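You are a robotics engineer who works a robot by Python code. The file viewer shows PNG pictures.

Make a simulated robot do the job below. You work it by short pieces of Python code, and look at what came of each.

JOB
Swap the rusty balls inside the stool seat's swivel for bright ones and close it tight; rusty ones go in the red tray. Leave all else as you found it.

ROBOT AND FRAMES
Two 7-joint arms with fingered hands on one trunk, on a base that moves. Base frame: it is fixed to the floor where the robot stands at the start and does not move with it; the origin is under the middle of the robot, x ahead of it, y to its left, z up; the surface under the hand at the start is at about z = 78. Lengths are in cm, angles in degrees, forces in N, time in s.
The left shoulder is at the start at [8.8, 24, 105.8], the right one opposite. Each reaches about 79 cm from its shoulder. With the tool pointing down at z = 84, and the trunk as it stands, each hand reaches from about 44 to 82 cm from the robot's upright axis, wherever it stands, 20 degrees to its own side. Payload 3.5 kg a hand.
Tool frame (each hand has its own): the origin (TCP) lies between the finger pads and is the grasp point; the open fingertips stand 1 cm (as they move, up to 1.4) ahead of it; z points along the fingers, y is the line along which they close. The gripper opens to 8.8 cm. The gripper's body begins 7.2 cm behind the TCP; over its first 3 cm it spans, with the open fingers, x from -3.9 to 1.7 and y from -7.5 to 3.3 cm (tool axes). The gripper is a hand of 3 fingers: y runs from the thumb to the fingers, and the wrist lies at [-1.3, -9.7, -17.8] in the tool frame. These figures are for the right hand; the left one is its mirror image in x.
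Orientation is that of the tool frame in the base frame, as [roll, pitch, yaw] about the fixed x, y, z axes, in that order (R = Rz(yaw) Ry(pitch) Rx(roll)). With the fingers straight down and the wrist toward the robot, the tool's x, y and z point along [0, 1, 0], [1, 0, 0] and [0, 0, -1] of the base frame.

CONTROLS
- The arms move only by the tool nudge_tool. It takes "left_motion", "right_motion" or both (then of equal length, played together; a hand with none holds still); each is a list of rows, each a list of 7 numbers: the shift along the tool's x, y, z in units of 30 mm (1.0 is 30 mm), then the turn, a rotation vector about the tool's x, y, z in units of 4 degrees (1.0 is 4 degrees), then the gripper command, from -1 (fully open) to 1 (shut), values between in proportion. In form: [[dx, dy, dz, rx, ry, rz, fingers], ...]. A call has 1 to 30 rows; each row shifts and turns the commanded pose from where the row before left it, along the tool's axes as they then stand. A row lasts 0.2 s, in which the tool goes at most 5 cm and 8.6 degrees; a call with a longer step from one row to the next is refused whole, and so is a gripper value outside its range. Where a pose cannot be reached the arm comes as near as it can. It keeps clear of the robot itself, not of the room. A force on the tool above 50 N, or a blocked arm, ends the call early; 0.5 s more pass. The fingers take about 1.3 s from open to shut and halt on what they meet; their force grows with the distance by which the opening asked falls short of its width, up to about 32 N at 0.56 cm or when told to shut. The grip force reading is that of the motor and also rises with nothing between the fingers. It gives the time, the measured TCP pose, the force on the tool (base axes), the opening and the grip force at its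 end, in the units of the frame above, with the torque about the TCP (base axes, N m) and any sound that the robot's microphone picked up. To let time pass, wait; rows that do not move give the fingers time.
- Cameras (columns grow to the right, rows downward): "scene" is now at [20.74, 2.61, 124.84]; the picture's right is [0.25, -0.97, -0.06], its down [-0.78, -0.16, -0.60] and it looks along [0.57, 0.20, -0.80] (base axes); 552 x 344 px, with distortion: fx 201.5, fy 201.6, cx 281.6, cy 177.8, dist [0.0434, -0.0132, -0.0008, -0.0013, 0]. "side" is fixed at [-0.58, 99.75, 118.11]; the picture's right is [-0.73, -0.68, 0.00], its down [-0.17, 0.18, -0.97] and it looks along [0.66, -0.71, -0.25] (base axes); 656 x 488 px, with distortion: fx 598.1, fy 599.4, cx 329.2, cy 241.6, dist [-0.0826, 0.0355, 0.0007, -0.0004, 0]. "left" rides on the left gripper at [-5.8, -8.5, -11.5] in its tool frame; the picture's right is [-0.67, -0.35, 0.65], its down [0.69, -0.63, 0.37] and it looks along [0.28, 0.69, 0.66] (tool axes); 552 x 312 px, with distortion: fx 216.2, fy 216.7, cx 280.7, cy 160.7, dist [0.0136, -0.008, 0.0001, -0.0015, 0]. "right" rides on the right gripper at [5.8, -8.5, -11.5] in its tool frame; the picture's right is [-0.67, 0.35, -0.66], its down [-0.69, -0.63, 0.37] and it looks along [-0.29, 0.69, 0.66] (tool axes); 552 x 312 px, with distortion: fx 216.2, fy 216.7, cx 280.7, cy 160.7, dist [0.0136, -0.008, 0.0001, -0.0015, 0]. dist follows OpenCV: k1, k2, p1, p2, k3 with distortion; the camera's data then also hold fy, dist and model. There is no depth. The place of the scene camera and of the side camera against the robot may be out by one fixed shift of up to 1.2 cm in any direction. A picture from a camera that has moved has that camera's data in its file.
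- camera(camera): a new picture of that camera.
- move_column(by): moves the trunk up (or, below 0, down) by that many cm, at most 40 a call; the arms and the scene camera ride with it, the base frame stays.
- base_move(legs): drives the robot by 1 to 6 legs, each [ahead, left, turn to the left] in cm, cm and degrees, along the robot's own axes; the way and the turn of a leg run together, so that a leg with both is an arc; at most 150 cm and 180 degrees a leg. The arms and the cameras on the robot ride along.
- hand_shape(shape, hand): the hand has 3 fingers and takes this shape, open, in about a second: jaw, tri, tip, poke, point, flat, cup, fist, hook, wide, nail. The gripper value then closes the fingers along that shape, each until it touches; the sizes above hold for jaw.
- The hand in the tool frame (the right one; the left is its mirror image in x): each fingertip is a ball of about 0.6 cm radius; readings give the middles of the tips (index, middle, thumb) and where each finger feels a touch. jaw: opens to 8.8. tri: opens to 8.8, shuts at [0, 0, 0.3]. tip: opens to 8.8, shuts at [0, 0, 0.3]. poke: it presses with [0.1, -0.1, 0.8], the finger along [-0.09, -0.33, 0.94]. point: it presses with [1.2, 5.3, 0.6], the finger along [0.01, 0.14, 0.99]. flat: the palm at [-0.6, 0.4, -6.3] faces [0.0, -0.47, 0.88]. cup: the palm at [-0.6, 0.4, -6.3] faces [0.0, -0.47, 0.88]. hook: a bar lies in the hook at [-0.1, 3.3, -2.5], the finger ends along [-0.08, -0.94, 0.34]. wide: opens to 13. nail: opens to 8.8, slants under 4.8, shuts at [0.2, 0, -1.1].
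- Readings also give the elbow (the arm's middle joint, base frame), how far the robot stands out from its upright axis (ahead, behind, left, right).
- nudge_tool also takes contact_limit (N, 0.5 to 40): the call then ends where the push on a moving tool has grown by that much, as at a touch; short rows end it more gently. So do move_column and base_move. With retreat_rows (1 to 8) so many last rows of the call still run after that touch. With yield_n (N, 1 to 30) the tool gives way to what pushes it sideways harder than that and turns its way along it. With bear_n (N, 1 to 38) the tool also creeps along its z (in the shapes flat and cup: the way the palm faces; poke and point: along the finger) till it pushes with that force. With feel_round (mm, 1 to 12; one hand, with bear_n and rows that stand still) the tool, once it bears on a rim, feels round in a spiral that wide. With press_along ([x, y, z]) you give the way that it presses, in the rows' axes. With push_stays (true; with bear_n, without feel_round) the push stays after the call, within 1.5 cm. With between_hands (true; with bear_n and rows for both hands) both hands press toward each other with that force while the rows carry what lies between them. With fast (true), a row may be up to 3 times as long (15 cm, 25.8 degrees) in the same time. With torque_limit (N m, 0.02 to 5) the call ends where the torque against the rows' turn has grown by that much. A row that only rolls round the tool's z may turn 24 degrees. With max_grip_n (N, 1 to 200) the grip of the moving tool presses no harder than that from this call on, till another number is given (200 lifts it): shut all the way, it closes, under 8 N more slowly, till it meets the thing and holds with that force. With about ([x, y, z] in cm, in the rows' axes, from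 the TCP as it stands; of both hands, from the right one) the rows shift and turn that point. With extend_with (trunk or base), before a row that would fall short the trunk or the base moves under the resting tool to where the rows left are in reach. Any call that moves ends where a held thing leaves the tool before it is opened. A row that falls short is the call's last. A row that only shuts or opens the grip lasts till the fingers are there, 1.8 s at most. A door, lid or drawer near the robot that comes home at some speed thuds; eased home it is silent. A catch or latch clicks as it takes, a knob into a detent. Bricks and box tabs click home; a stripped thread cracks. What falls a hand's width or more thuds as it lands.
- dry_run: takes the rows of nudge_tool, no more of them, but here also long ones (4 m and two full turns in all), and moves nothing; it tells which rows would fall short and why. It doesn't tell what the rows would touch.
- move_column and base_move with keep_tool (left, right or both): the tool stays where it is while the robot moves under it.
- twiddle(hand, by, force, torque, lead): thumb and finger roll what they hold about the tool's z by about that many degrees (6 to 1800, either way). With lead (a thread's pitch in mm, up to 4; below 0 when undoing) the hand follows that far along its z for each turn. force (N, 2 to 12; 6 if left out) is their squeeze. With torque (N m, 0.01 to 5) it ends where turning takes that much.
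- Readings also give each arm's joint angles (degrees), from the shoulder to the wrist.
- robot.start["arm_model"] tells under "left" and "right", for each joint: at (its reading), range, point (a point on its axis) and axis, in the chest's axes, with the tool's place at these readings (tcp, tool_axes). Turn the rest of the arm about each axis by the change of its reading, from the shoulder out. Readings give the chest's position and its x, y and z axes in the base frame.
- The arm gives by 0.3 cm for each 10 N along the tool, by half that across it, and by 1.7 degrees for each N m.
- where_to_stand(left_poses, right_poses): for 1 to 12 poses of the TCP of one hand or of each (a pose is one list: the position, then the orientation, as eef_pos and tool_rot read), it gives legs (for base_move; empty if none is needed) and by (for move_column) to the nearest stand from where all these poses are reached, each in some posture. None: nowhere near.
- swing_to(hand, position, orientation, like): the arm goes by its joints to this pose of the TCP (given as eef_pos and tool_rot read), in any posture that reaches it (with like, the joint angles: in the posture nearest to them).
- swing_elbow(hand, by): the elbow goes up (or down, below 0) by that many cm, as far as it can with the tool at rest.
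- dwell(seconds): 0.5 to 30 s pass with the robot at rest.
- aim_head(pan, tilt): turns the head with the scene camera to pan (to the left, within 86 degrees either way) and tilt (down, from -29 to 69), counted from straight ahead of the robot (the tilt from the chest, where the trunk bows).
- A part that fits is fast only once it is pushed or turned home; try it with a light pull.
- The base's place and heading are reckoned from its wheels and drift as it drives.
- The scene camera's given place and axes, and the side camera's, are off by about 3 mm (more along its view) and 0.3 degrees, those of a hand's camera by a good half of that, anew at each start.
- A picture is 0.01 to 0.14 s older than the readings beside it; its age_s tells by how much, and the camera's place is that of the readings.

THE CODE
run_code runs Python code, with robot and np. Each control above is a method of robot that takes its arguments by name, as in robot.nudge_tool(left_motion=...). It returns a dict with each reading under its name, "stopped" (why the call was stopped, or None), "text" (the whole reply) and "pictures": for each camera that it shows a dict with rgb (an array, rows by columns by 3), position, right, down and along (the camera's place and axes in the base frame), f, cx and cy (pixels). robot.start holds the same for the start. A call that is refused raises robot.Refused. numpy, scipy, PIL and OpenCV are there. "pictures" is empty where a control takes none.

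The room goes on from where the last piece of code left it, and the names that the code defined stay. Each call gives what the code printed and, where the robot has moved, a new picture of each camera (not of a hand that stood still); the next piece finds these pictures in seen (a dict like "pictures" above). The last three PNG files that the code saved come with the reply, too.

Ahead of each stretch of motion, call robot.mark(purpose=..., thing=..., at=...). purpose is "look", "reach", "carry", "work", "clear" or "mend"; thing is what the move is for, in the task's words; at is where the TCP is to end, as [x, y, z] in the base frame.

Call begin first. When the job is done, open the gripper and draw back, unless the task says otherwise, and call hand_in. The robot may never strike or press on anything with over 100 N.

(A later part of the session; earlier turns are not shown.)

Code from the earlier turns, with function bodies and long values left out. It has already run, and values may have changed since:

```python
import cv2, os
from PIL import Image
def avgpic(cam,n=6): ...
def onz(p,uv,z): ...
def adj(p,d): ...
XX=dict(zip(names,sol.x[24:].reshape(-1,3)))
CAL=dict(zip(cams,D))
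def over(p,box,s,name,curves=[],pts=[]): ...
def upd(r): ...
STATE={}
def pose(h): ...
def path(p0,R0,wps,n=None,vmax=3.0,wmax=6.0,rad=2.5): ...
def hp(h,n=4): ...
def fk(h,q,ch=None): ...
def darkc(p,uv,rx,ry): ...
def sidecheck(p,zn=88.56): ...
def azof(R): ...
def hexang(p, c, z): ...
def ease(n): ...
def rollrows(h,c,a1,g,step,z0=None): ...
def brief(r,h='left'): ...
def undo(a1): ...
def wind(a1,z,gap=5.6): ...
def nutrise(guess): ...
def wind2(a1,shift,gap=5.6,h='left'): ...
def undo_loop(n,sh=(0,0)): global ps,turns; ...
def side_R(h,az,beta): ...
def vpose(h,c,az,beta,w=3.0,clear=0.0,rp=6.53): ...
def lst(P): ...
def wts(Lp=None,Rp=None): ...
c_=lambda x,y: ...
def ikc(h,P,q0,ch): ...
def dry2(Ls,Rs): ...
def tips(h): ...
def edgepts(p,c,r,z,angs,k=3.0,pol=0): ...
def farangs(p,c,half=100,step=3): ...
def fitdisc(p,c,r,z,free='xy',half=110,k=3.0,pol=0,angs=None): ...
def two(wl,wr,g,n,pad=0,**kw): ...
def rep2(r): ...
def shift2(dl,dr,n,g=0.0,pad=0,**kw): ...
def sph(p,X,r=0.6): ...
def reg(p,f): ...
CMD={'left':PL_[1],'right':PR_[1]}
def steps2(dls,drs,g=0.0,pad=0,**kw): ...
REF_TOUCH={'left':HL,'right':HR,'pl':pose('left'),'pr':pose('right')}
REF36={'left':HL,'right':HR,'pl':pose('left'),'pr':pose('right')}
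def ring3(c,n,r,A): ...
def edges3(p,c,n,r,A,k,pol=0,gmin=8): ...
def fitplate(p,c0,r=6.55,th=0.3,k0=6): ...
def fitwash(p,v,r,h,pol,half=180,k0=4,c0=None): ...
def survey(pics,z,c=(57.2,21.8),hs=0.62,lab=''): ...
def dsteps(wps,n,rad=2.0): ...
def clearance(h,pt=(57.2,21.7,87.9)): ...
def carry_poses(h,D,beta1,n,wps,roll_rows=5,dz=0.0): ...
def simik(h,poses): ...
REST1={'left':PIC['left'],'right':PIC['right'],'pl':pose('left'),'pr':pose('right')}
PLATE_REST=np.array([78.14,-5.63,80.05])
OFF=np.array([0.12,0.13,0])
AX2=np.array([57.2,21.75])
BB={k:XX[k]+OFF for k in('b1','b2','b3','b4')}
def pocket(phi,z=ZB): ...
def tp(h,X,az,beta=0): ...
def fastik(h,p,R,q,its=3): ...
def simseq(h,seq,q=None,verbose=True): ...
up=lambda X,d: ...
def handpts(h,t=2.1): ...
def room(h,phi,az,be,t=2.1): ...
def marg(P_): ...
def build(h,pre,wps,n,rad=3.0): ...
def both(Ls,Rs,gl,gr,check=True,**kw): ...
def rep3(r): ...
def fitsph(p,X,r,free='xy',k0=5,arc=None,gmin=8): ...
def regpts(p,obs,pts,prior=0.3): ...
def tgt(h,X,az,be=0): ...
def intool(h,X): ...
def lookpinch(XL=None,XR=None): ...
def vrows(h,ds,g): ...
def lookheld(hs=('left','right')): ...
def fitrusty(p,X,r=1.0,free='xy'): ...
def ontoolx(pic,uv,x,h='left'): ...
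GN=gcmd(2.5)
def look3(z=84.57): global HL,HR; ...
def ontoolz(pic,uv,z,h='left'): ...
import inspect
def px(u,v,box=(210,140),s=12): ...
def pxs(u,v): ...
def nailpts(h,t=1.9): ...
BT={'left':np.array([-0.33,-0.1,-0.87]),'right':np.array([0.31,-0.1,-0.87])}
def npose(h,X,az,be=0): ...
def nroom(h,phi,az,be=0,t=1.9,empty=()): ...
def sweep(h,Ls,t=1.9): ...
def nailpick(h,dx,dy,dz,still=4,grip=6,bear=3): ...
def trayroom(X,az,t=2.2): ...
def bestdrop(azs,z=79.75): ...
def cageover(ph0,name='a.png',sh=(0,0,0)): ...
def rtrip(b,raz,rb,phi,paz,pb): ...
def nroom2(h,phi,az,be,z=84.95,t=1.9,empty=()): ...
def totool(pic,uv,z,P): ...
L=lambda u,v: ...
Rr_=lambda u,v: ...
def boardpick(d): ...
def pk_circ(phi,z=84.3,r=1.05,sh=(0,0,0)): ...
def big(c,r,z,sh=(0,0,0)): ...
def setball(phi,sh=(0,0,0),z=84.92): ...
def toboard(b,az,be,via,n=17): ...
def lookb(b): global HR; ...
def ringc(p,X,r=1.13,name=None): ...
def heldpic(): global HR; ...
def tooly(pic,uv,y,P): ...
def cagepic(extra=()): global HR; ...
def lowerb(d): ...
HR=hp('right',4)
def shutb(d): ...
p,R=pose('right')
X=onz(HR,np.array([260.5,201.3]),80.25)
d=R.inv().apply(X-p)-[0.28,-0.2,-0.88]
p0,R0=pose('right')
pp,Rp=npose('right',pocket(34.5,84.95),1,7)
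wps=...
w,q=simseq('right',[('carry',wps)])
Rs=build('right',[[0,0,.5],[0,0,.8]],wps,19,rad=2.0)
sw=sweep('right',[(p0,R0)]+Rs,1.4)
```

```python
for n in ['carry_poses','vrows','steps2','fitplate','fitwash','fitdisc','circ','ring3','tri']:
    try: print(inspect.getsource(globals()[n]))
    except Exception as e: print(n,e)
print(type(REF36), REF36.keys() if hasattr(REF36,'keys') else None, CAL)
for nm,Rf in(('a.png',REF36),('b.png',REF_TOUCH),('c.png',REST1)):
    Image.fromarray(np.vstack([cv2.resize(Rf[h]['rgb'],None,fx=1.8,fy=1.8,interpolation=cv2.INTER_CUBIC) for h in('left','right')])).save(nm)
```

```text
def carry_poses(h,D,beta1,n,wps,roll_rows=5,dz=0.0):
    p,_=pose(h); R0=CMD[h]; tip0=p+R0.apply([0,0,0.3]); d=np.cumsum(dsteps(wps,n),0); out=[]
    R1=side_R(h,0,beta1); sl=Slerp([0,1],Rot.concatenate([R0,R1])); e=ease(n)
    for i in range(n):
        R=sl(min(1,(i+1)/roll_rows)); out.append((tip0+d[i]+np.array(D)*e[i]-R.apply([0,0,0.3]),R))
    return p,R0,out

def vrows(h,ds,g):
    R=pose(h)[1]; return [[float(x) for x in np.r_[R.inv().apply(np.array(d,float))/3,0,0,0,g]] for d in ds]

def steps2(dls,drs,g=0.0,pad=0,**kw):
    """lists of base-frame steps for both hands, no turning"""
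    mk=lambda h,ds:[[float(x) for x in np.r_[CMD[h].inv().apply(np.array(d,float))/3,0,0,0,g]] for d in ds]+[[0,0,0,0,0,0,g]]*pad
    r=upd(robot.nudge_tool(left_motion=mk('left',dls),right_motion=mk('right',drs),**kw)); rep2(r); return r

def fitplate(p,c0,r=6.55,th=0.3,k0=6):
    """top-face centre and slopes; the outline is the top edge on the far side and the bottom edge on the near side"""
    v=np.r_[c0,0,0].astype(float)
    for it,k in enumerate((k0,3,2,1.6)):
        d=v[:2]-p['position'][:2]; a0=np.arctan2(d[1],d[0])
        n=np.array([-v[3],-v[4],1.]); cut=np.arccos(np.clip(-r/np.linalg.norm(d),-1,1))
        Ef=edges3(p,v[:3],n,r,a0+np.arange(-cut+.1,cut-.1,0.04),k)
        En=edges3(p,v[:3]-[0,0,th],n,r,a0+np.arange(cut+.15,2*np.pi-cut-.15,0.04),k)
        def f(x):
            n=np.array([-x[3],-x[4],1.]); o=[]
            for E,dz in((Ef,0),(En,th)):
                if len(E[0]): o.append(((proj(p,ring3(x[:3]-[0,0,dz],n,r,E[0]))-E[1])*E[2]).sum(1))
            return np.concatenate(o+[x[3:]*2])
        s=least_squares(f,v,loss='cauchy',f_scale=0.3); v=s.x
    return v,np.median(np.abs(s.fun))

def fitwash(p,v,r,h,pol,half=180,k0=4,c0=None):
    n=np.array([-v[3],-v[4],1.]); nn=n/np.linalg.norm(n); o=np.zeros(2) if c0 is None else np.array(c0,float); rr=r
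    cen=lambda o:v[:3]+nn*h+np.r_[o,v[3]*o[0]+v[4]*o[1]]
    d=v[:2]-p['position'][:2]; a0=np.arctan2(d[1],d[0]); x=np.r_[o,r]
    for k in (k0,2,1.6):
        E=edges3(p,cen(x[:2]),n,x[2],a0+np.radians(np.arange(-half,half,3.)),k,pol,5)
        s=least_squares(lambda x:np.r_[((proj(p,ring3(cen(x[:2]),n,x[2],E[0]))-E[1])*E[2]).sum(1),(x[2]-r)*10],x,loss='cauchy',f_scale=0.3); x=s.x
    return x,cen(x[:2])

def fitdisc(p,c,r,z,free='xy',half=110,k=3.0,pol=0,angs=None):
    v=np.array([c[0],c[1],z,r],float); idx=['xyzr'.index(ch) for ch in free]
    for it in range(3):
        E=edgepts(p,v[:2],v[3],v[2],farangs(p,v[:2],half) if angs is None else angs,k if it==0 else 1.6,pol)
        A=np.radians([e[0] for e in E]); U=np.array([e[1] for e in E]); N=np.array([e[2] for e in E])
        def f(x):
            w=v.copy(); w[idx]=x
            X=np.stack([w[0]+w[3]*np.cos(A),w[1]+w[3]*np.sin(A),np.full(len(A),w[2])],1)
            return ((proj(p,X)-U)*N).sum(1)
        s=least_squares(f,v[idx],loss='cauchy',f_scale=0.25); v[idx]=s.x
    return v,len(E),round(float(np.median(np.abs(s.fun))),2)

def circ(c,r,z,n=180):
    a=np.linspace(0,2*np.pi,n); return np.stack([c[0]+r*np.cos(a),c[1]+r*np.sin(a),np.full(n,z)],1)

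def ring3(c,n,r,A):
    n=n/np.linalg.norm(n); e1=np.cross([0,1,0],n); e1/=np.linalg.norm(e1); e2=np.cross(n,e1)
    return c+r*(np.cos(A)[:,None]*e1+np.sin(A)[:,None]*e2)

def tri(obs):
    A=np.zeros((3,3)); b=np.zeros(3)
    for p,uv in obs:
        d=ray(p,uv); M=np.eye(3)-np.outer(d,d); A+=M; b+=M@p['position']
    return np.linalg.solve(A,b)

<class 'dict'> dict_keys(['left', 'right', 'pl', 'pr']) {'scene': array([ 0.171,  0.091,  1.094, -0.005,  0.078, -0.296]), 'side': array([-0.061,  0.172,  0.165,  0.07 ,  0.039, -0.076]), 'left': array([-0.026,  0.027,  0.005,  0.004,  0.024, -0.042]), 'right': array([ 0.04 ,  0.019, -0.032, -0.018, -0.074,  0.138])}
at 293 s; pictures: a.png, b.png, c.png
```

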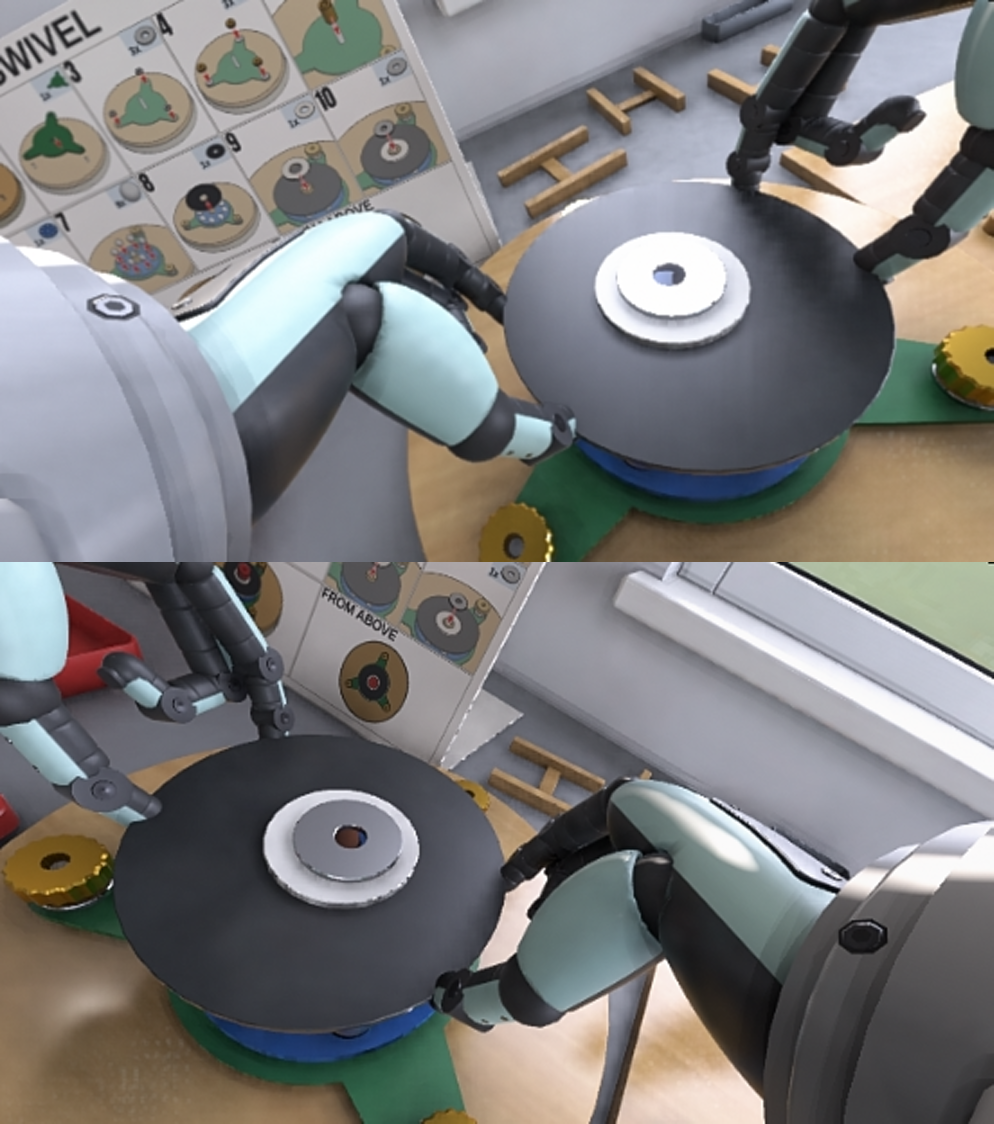

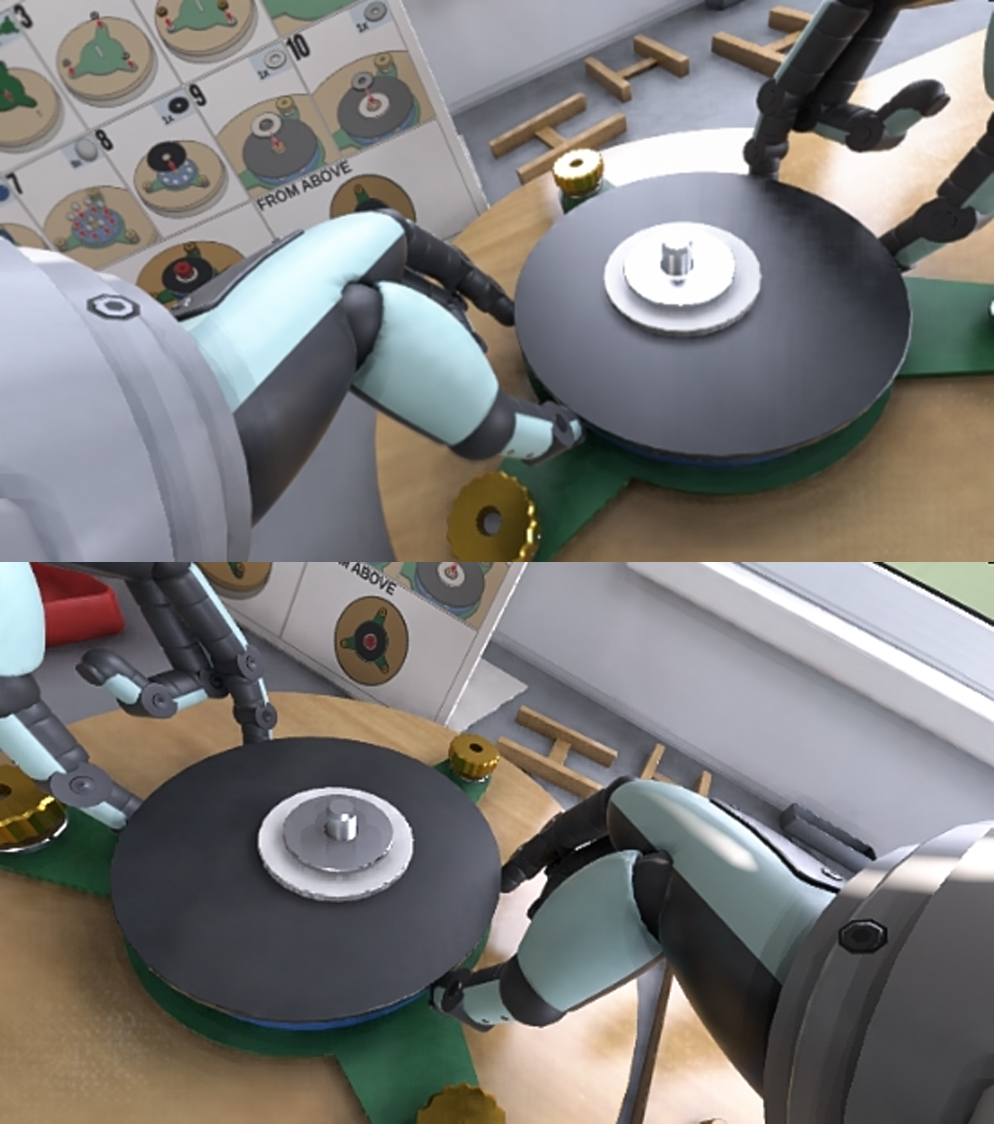

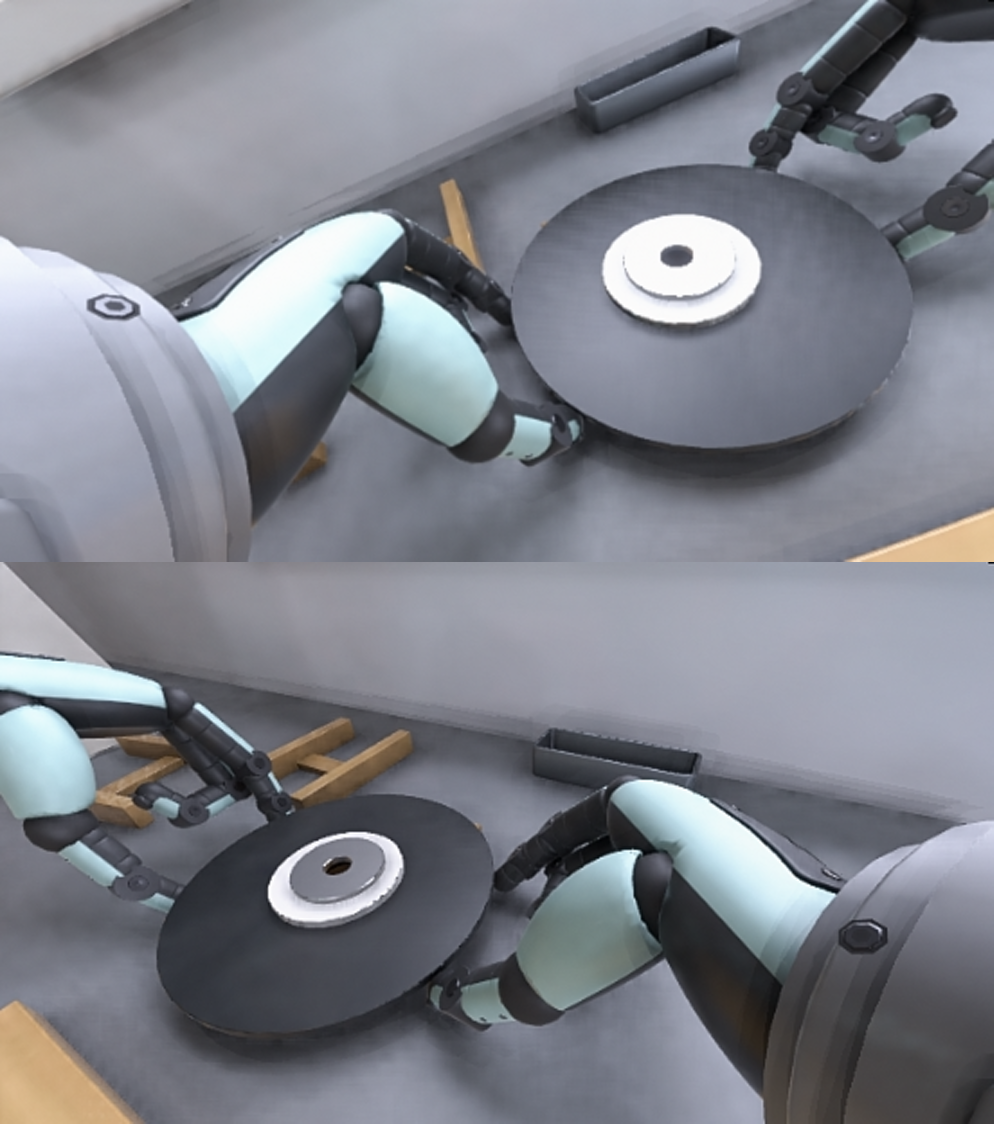

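```python
import types
names=[k for k,v in globals().items() if not k.startswith('_') and not isinstance(v,(types.FunctionType,types.ModuleType,type))]
print(names)
print(PLATE_REST, CMD)
S0=robot.start['pictures']['scene']
Image.fromarray(cv2.resize(REST1['right']['rgb'][60:170,30:260],None,fx=5,fy=5,interpolation=cv2.INTER_CUBIC)).save('a.png')
Image.fromarray(cv2.resize(REF_TOUCH['left']['rgb'][0:110,260:480],None,fx=5,fy=5,interpolation=cv2.INTER_CUBIC)).save('b.png')
Sa=adj(avgpic('scene',4),CAL['scene'])
```

```text
['robot', 'seen', 'P', 'k', 'v', 'S0', 'Rr', 'Sd', 'OBS', 'o', 'X', 'cams', 'names', 'X0', 'res', 'sol', 'D', 'XX', 'CAL', 'C0', 'AX', 'cl', 'cr', 'cs', 'cc', 'a', 'b', 'q', 'd', 'cv', 'n', 'ST', 'STATE', 'D0', 'az', 'r', 'DN', 'pl', 'PL1', 'hexp', 'AM', 'p', 'R', 'pts', 'ez', 'e', 'rng', 'el', 'm', 'PRE', 'ps', 'A', 'B', 'P0', 'qs', 'line', 'sg', 'last', 'zz', 'Pz', 'qa', 'qb', 'tr', 'rows', 'PL2', 'nm', 'uv', 'a1', 'a2', 'seq', 'rr', 'NC', 'ZN', 'turns', 'NUTREF', 'rise', 'mv', 'ps_', 'SHEET', 'NUTSET', 'g', 'PL3', 'AZP', 'DP', 'xt', 'yt', 'T0', 'pr', 'PR1', 'h', 'cc2', 'beta', 'Lp', 'Rp', 'H3', 'S', 'H', 'z', 'ch0', 'qL', 'qR', 'dx', 'dy', 'ch', 'c', 'q0', 'PR2', 'cs_', 'BETA', 'W', 'GV', 'CH', 'PR_', 'PL_', 'qg', 'HL', 'HR', 'CL', 'CR', 'fl', 'fr', 'T', 'TRUE', 'gl', 'gr', 'u', 'CMD', 'REF_TOUCH', 'REF08', 'REF36', 'SV36', 'box', 'w', 's', 'PIC', 'SV', 'cc3', 't', 'wps', 'b1', 'R0', 'P_', 'bl', 'br', 'kw', 'off', 'Pn', 'a_', 'b_', 'D_', 'SVR', 'REST0', 'out', 'dl', 'dr', 'REST1', 'PLATE_REST', 'OFF', 'ys', 'dd', 'AX2', 'BB', 'RB', 'ZB', 'TRAY', 'taz', 'tb', 'prev', 'phi', 'lab', 'jobs', 'be', 'az2', 'be2', 'qm', 'rm', 'JOBS', 'J', 'GO', 'GB', 'Ls', 'Rs', 'cvs', 'obs', 'BP', 'res_', 'DR', 'DEL', 'XL', 'XR', 'lift', 'A1', 'A2', 'vl', 'im', 'V97', 'V52',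 'GN', 'Xb', 'Xi', 'Xt', 'B1', 'B2', 'zt', 'TC', 'p0', 'DROP', 'D1', 'Sa', 'PP', 'q2', 'x', 'BT', 'PH0', 'em', 'neg', 'pos', 'X2', 'pg', 'Rg', 'INTRAY', 'XD', 'pd', 'Rd', 'X3', 'X4', 'sw', 'HL4', 'HL4b', 'PL4', 'rngs', 'lo', 'hi', 'pp', 'pk', 'Rk', 'Rl', 'hov', 'PH4', 'Rc', 'BTR', 'c1', 'REFL', 'w2', 'HRb4', 'sh', 'Rf']
[78.14 -5.63 80.05] {'left': Rotation.from_matrix(array([[ 0.   ,  1.   ,  0.   ],
                            [ 0.906, -0.   , -0.423],
                            [-0.423,  0.   , -0.906]])), 'right': Rotation.from_matrix(array([[ 0.   ,  1.   ,  0.   ],
                            [ 0.682, -0.   ,  0.731],
                            [ 0.731,  0.   , -0.682]]))}
at 293 s; pictures: a.png, b.png
```

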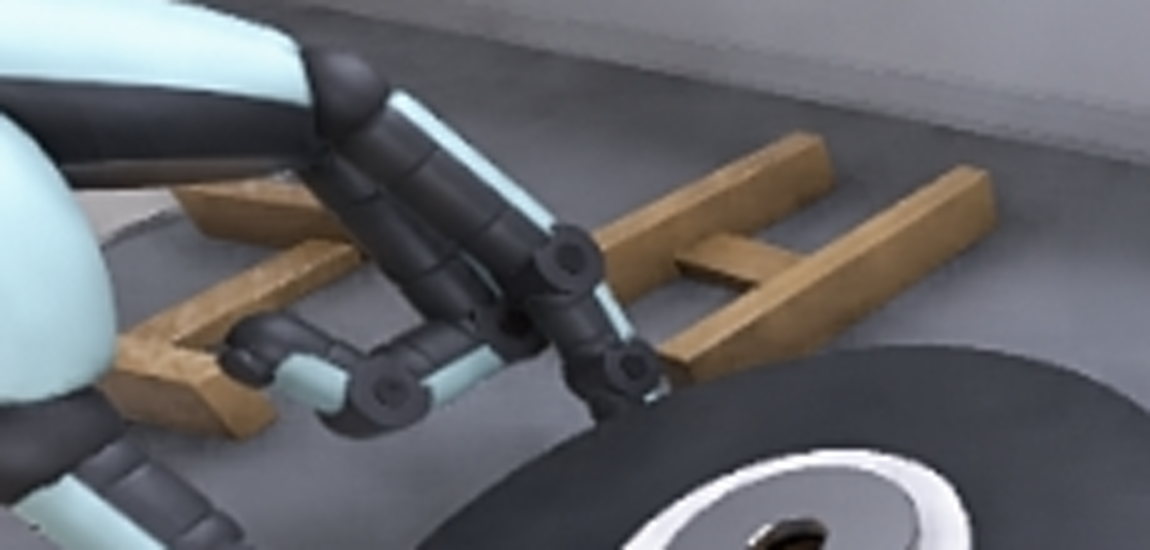

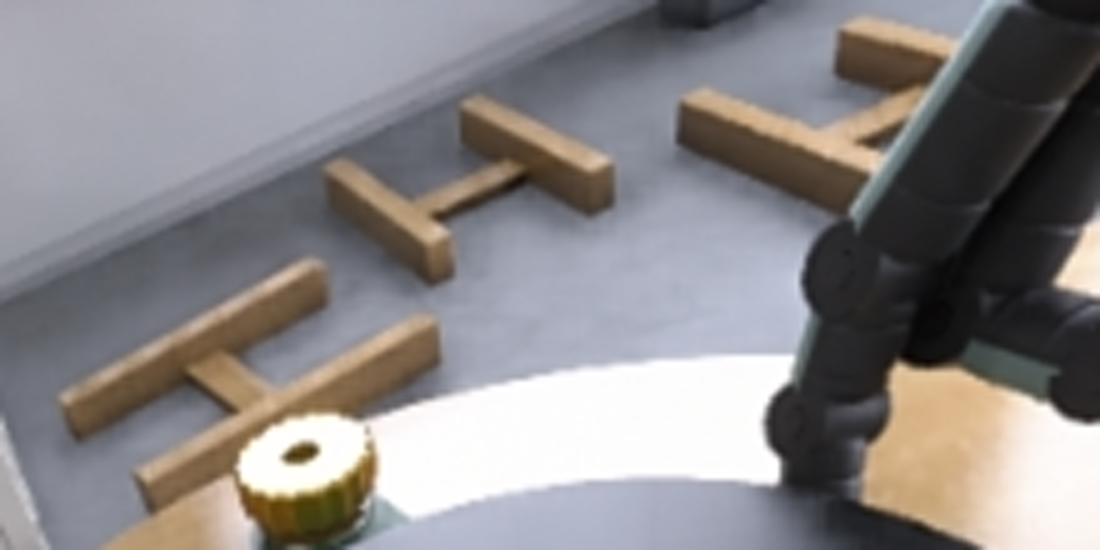

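```python
Pq=REF_TOUCH['left']; f=lambda u,v:np.array([260+(u+.5)/5-.5,(v+.5)/5-.5])
for nm,uv in(('H2 railR near a',(613,166)),('H2 railR near b',(592,175)),('H2 railR far',(470,100)),('H2 railL near a',(452,236)),('H2 railL near b',(428,246)),('H1 railL far a',(703,90)),('H1 railL far b',(680,98)),('H1 railL mid b',(860,176)),('H1 railR far a',(860,17)),('H1 railR far b',(838,28)),('H3 rail near a',(437,320)),('H3 near b',(422,314)),('H3 other end',(137,472))):
    print(nm,onz(Pq,f(*uv),79.75).round(2))
Pq=REST1['right']; f=lambda u,v:np.array([30+(u+.5)/5-.5,60+(v+.5)/5-.5])
for nm,uv in(('H2 railR near a',(690,360)),('H2 railR near b',(662,350)),('far',(986,172)),('H3 end a',(222,396)),('H3 end b',(255,380))):
    print(nm,onz(Pq,f(*uv),79.75).round(2))
print(np.array(STATE['left_joint angles']),STATE['left_elbow'],STATE['chest position'])
```

```text
H2 railR near a [82.6   1.29 79.75]
H2 railR near b [82.72  2.03 79.75]
H2 railR far [92.68  0.21 79.75]
H2 railL near a [83.5   7.05 79.75]
H2 railL near b [83.66  7.9  79.75]
H1 railL far a [84.39 -3.78 79.75]
H1 railL far b [84.65 -3.06 79.75]
H1 railL mid b [75.32 -1.54 79.75]
H1 railR far a [83.81 -9.73 79.75]
H1 railR far b [83.84 -8.85 79.75]
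H3 rail near a [79.16 10.43 79.75]
H3 near b [79.9  10.51 79.75]
H3 other end [79.47 21.24 79.75]
H2 railR near a [82.83  0.85 79.75]
H2 railR near b [82.96  1.69 79.75]
far [92.47 -0.25 79.75]
H3 end a [78.94  9.07 79.75]
H3 end b [79.55  9.   79.75]
[ 47.1  88.9 -26.1  88.9  88.9 -77.8  64. ] [26.81, 52.21, 106.93] [11.65, 0.37, 106.65]
at 293 s; pictures: none, as the robot has not moved
```

```python
def tippts(h,t=2.85):
    s=1 if h=='left' else -1
    ch=[[((0,-t,.3),.6),((0,-t-.85,-1.7),.8),((0,-t-1.2,-4.2),.95),((0,-3,-7),1.6)],[((0,t,.3),.58),((0,t+.65,-1.2),.62),((0,t+1.2,-3),.72),((0,2.6,-7),.8)],[((.8*s,2.7,-6.8),.7),((.8*s,2.55,-2.2),.65),((.8*s,.05,-2.8),.6),((.8*s,-.3,-4.4),.6)]]
    o=[]
    for c in ch:
        for (a_,ra),(b_,rb) in zip(c[:-1],c[1:]):
            for u in np.linspace(0,1,9): o.append(np.r_[np.array(a_)*(1-u)+np.array(b_)*u,ra*(1-u)+rb*u])
    return np.array(o)
def segd(a,b,X):
    t=np.clip((X-a)@(b-a)/((b-a)@(b-a)),0,1); return np.linalg.norm(a+t*(b-a)-X)
for be in(25,30,35):
    for h in('left','right'):
        p0,R0=pose(h)
        cR=np.r_[PLATE_REST[:2],79.15]; cS=np.r_[AX2,84.97]
        g0=vpose(h,cR,0,be,2.85,0,6.55); g1=vpose(h,cS,0,be,2.85,0,6.55); R=g0[1]
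        first=[(up(p0,6),R0)] if h=='right' else [(np.array([68,28,92.]),side_R(h,8,be*.6))]
        w,q=simseq(h,[('a',first+[(up(g0[0],7),R),g0])],verbose=False); pts=fk(h,q)[2]
        w2,q2=simseq(h,[('b',[(up(g0[0],9.5),R),(up(g1[0],3.5),R),g1])],q=q,verbose=False)
        H=tippts(h); X=g1[0]+R.apply(H[:,:3])
        cyl=lambda c,r,z:np.min(np.hypot(np.clip(np.linalg.norm(X[:,:2]-c[:2],axis=1)-r,0,None),np.clip(X[:,2]-z,0,None))-H[:,3])
        print(be,h,'margins %.0f %.0f'%(w,w2),q.round(0),'elbow',pts[3].round(0),'forearm-stud %.1f'%segd(pts[3],pts[5],np.r_[AX2,87.9]),'| swivel',q2.round(0),'nuts %.2f'%min(cyl(XX[k]+OFF,1.65,85.25) for k in('yfar','yleft','yright')),'cage %.2f'%cyl(AX2,6.25,84.3))
```

```text
25 left margins 42 23 [ 76.  23. -46.  57.  63. -60.  68.] elbow [45. 26. 95.] forearm-stud 7.7 | swivel [ 26.  81. -15. 120.  86. -57.  67.] nuts 0.82 cage 0.51
25 right margins 18 3 [  81.   46.  -70.   66. -118.   42. -140.] elbow [ 44. -36. 101.] forearm-stud 44.7 | swivel [  99.   23.  -82.   99. -161.   81.  -87.] nuts 1.23 cage 0.51
30 left margins 42 25 [ 74.  24. -44.  58.  64. -56.  66.] elbow [45. 27. 94.] forearm-stud 6.7 | swivel [ 22.  80. -12. 118.  90. -53.  62.] nuts 0.71 cage 0.51
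30 right margins 18 -1 [  79.   46.  -67.   65. -112.   39. -143.] elbow [ 44. -36. 100.] forearm-stud 45.9 | swivel [  95.   25.  -79.  101. -165.   78.  -84.] nuts 1.15 cage 0.51
35 left margins 43 27 [ 72.  24. -42.  58.  67. -52.  63.] elbow [44. 28. 93.] forearm-stud 5.7 | swivel [ 19.  78.  -9. 116.  94. -50.  56.] nuts 0.59 cage 0.51
35 right margins 18 -4 [  76.   46.  -64.   64. -106.   36. -148.] elbow [ 43. -37.  99.] forearm-stud 47.0 | swivel [  91.   26.  -77.  103. -168.   75.  -81.] nuts 1.06 cage 0.51
at 293 s; pictures: none, as the robot has not moved
```

```python
for az in(6,10,14):
  for be in(26,30):
    for h in('left','right'):
        p0,R0=pose(h)
        cR=np.r_[PLATE_REST[:2],79.15]; cS=np.r_[AX2,84.97]
        g0=vpose(h,cR,az,be,2.85,0,6.55); g1=vpose(h,cS,az,be,2.85,0,6.55); R=g0[1]
        first=[(up(p0,6),R0)] if h=='right' else [(np.array([68,28,92.]),side_R(h,12,be*.6))]
        w,q=simseq(h,[('a',first+[(up(g0[0],7),R),g0])],verbose=False); pts=fk(h,q)[2]
        w2,q2=simseq(h,[('b',[(up(g0[0],9.5),R),(up(g1[0],3.5),R),g1])],q=q,verbose=False)
        H=tippts(h); X=g1[0]+R.apply(H[:,:3])
        cyl=lambda c,r,z:np.min(np.hypot(np.clip(np.linalg.norm(X[:,:2]-c[:2],axis=1)-r,0,None),np.clip(X[:,2]-z,0,None))-H[:,3])
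        print(az,be,h,'margins %.0f %.0f'%(w,w2),q.round(0),'elbow',pts[3].round(0),'forearm-stud %.1f'%segd(pts[3],pts[5],np.r_[AX2,87.9]),'| swivel',q2.round(0),'nuts %.2f'%min(cyl(XX[k]+OFF,1.65,85.25) for k in('yfar','yleft','yright')))
```

```text
6 26 left margins 41 19 [ 75.  24. -47.  63.  57. -62.  81.] elbow [45. 27. 94.] forearm-stud 7.6 | swivel [ 23.  83. -15. 124.  78. -56.  79.] nuts 1.03
6 26 right margins 12 6 [  80.   43.  -66.   59. -106.   43. -160.] elbow [ 45. -35. 100.] forearm-stud 46.3 | swivel [  96.   25.  -79.   98. -158.   74.  -92.] nuts 1.73
6 30 left margins 41 20 [ 73.  25. -46.  64.  57. -59.  80.] elbow [44. 28. 94.] forearm-stud 6.8 | swivel [ 20.  82. -12. 123.  80. -51.  75.] nuts 0.94
6 30 right margins 8 4 [  78.   43.  -63.   57. -101.   42. -164.] elbow [ 44. -35.  99.] forearm-stud 47.3 | swivel [  93.   26.  -78.   99. -160.   71.  -90.] nuts 1.68
10 26 left margins 41 17 [ 74.  25. -49.  66.  54. -65.  90.] elbow [45. 27. 94.] forearm-stud 7.8 | swivel [ 23.  84. -15. 127.  73. -57.  88.] nuts 1.31
10 26 right margins -0 0 [  81.   40.  -64.   53. -100.   46. -172.] elbow [ 45. -33. 100.] forearm-stud 47.1 | swivel [  95.   26.  -78.   96. -155.   69.  -97.] nuts 2.15
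10 30 left margins 41 17 [ 72.  25. -47.  67.  53. -62.  89.] elbow [44. 28. 93.] forearm-stud 7.0 | swivel [ 19.  84. -12. 126.  74. -52.  85.] nuts 1.22
10 30 right margins -5 -4 [  79.   40.  -61.   51.  -95.   46. -177.] elbow [ 45. -33.  99.] forearm-stud 48.1 | swivel [  92.   27.  -76.   97. -156.   67.  -95.] nuts 2.12
14 26 left margins 41 14 [ 74.  25. -50.  68.  51. -69.  98.] elbow [45. 27. 94.] forearm-stud 8.1 | swivel [ 22.  85. -15. 129.  69. -60.  96.] nuts 1.67
14 26 right margins -13 -12 [  81.   37.  -61.   46.  -95.   49. -185.] elbow [ 46. -32.  99.] forearm-stud 47.9 | swivel [  95.   26.  -77.   94. -151.   65. -103.] nuts 2.62
14 30 left margins 41 15 [ 72.  25. -48.  70.  50. -65.  98.] elbow [44. 28. 93.] forearm-stud 7.3 | swivel [ 18.  84. -12. 129.  69. -54.  94.] nuts 1.59
14 30 right margins -18 -17 [  80.   36.  -58.   43.  -91.   50. -190.] elbow [ 45. -32.  99.] forearm-stud 48.8 | swivel [  92.   27.  -75.   95. -151.   62. -101.] nuts 2.61
at 293 s; pictures: none, as the robot has not moved
```

```python
AZG,BEG=3,26
cR=np.r_[PLATE_REST[:2],79.15]
GL=vpose('left',cR,AZG,BEG,2.85,0.9,6.55); GR=vpose('right',cR,AZG,BEG,2.85,0.9,6.55)
CMD={'left':GL[1],'right':GR[1]}
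pl,Rl=pose('left'); pr,Rr=pose('right')
Rs=build('right',[[0,0,.7]],[(up(pr,6.0),Rr),(np.array([72,0,90.0]),side_R('right',2,20)),(up(GR[0],5.5)+[0,-.5,0],GR[1])],21,rad=3)
Ls=[(pl,Rl)]*4+path(pl,Rl,[(np.array([69,27,92.5]),side_R('left',10,15)),(up(GL[0],6.5)+[0,.5,0],GL[1])],n=22,rad=6)
Rs+=[Rs[-1]]*(len(Ls)-len(Rs))
print([round(float(np.linalg.norm(a[0]-b[0]))) for a,b in zip(Ls,Rs)]); print(sweep('right',[(pr,Rr)]+Rs)[:10])
print(dry2(Ls,Rs)[:3])
q=np.array(STATE['left_joint angles'],float); m=99
for p_,R_ in Ls: q=fastik('left',p_,R_,q,6); pts=fk('left',q)[2]; m=min(m,segd(pts[3],pts[5],np.r_[AX2,87.9]))
print(q.round(0),m)
```

```text
[29, 29, 28, 29, 29, 30, 29, 29, 29, 28, 28, 28, 28, 27, 27, 27, 27, 27, 27, 26, 26, 24, 21, 19, 17, 16]
[0.5, 0.7, 0.9, 1.6, 2.3, 2.7, 3.5, 5.3, 6.3, 7.4]
['every row is in reach', 'left fingertips at the last pose, as now bent (base frame): [[79.8, 2.9, 86.8], [77.3, 4.8, 89.2], [75.6, 2.7, 86.9]]', 'right fingertips at the last pose, as now bent (base frame): [[80.1, -14.0, 85.8], [78.0, -16.2, 88.4], [76.4, -14.2, 85.9]]']
[ 78.  28. -43.  67.  66. -70.  78.] 11.139084615719096
at 293 s; pictures: scene, side
```

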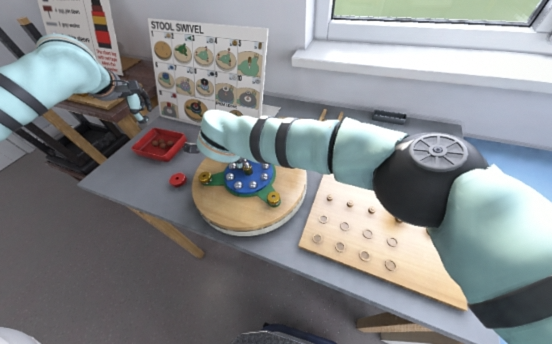

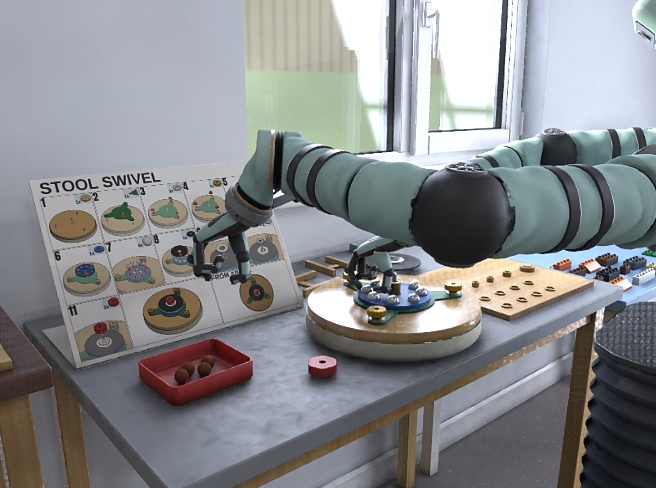

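```python
robot.mark(purpose='reach',thing='top plate of the swivel',at=[float(x) for x in GL[0]])
r=upd(robot.hand_shape(shape='tip',hand='left'))
n=len(Ls)
r=both(Ls,Rs,[-.8,-.6,-.4,-.2]+[0.0]*(n-4),[GN]*5+list(np.linspace(GN-.1,-.6,n-5)))
print(STATE['left_joint angles'],STATE['right_joint angles'],STATE['left_elbow'])
```

```text
t 300.3 None
  left [77.66, 2.37, 85.85] az 3 F [0.4, 0.0, -1.0] gap 4.32 grip 0.1 tips [[0.01, 2.78, 0.33], [-0.01, -2.8, 0.38]] touch None
  right [78.2, -13.64, 84.89] az 3 F [1.0, -0.1, 0.3] gap 7.08 grip 0.0 tips [[-0.02, 4.12, 0.32], [-0.11, -4.2, 0.19]] touch None
[77.4, 29.6, -43.5, 69.9, 65.9, -70.8, 79.4] [86.6, 51.7, -71.9, 70.5, -109.6, 45.0, -145.7] [45.51, 29.12, 96.76]
at 300 s; pictures: scene, right, left, side
```

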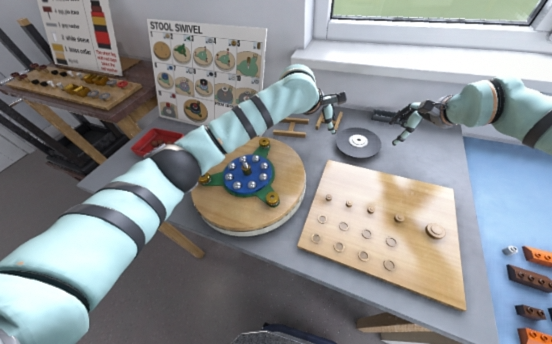

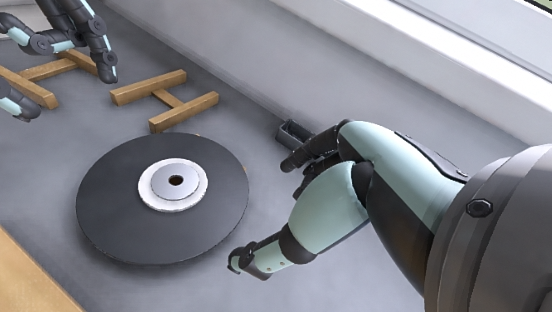

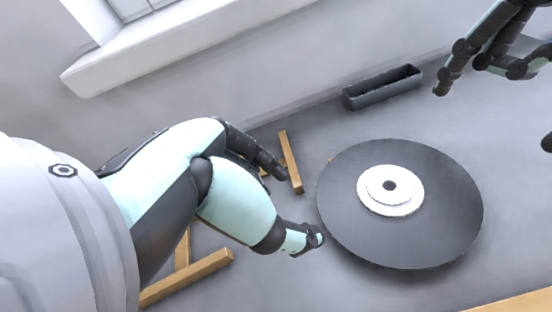

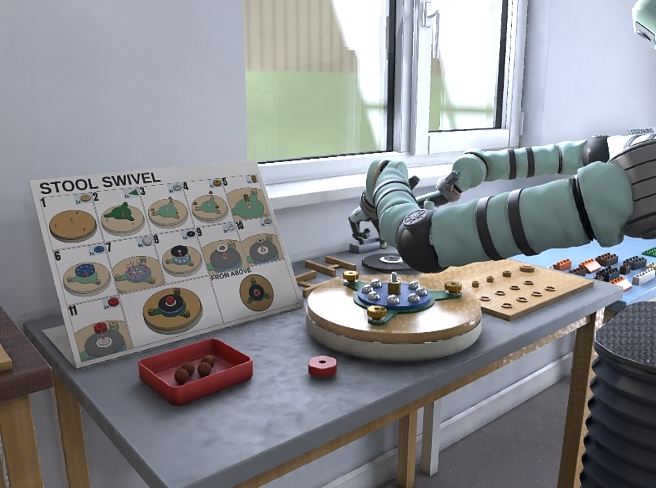

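```python
Sa=adj(avgpic('scene',6),CAL['scene']); cageover(-55.5,'a.png')
Sd=adj(avgpic('side',6),CAL['side'])
over(Sd,(345,262,445,322),11,'b.png',[sph(Sd,pocket(-55.5+45*k,84.57)-OFF,0.97) for k in range(8)])
PIC={h:hp(h,4) for h in('left','right')}
SV=survey(PIC,80.05,PLATE_REST[:2])
```

```text
left centre [78.096 -5.655 80.184] slope deg [-0.6  0.7] res 0.10 white [-0.048  0.017  2.687] steel [-0.005 -0.075  1.847]
 right centre [78.026 -5.552 80.023] slope deg [ 0.5 -0.9] res 0.14 white [ 0.044 -0.063  2.697] steel [ 0.099 -0.187  1.944]
at 300 s; pictures: a.png, b.png
```

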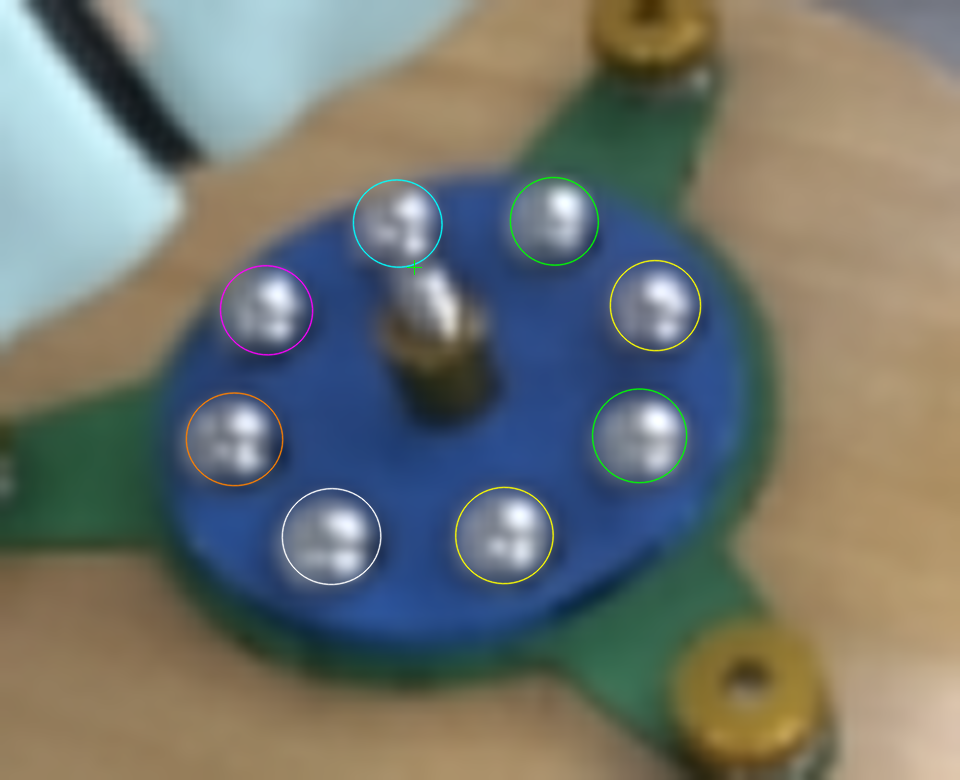

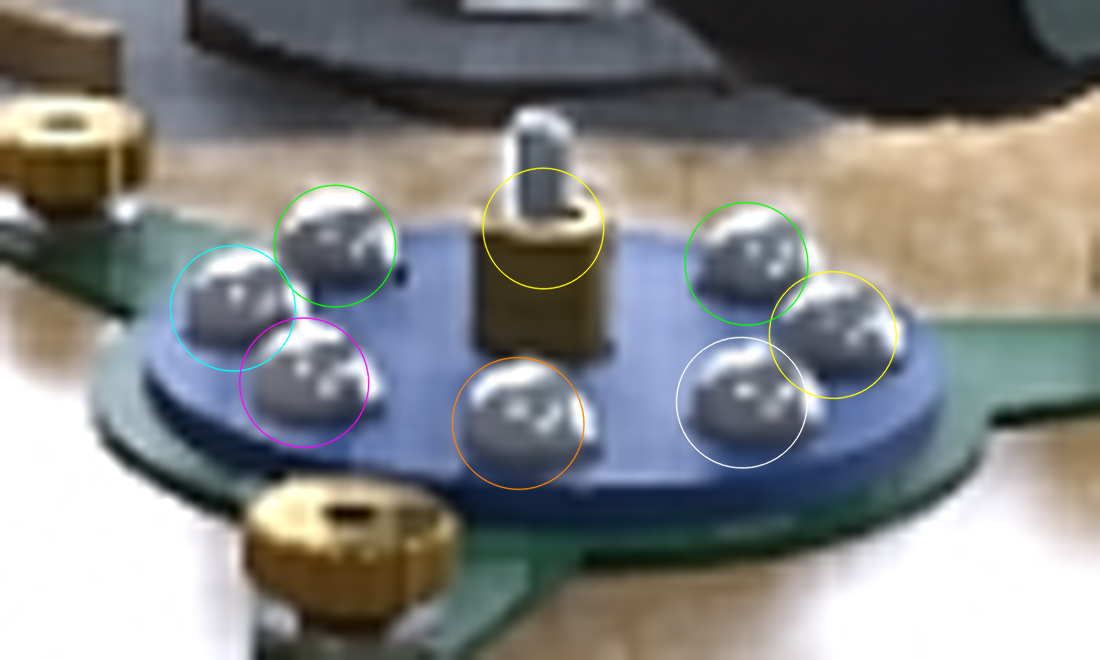

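```python
r=upd(robot.hand_shape(shape='tip',hand='right'))
cR=np.array([78.08,-5.61,79.2])
GL=vpose('left',cR,AZG,BEG,2.8,0.7,6.55); GR=vpose('right',cR,AZG,BEG,2.8,0.7,6.55)
pl,Rl=pose('left'); pr,Rr=pose('right')
dl=dsteps([GL[0]-pl],8); dr=dsteps([GR[0]-pr],8)
mk=lambda h,ds,gs:[[float(x) for x in np.r_[CMD[h].inv().apply(np.array(d,float))/3,0,0,0,g]] for d,g in zip(ds,gs)]
r=upd(robot.nudge_tool(left_motion=mk('left',dl,[0]*8),right_motion=mk('right',dr,[-.7,-.4,-.15,0,0,0,0,0]))); rep2(r)
PIC={h:hp(h,4) for h in('left','right')}
SV=survey(PIC,80.05,PLATE_REST[:2])
Image.fromarray(np.vstack([cv2.resize(PIC[h]['rgb'],None,fx=1.8,fy=1.8,interpolation=cv2.INTER_CUBIC) for h in('left','right')])).save('a.png')
for h in('left','right'):
    v=SV[h][0]; T=tips(h); print(h,[ (round(float(np.linalg.norm(t[:2]-v[:2])),2),round(float(t[2]-v[2]),2)) for t in (T[0],T[2])], STATE[h+'_joint angles'],STATE[h+'_elbow'])
```

```text
t 303.2 None
  left [77.74, 1.85, 79.54] [179.7, 26.0, 92.9] F [0.1, 0.8, -0.5] T [0.01, 0.01, 0.02] tips [[0.01, 2.78, 0.33], [-0.01, -2.8, 0.38]] touch None
  right [78.77, -13.12, 79.45] [-180.0, -25.8, 92.6] F [-0.1, -0.1, 0.5] T [-0.03, 0.02, -0.04] tips [[-0.04, 2.77, 0.29], [0.03, -2.81, 0.29]] touch None
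 left centre [78.091 -5.754 80.019] slope deg [-0.6  0.6] res 0.12 white [-0.049  0.029  2.7  ] steel [-0.035 -0.043  1.838]
 right centre [78.029 -5.434 79.962] slope deg [-0.1 -0.6] res 0.14 white [ 0.008 -0.053  2.689] steel [ 0.056 -0.153  1.92 ]
left [(8.0, -0.77), (7.93, -0.83)] [73.5, 25.7, -45.4, 64.1, 59.5, -62.0, 75.6] [44.41, 27.93, 94.35]
right [(8.25, -0.79), (7.94, -0.76)] [82.4, 46.5, -72.2, 64.6, -109.4, 39.7, -147.0] [44.54, -36.2, 101.08]
at 303 s; pictures: scene, right, left, side, a.png
```

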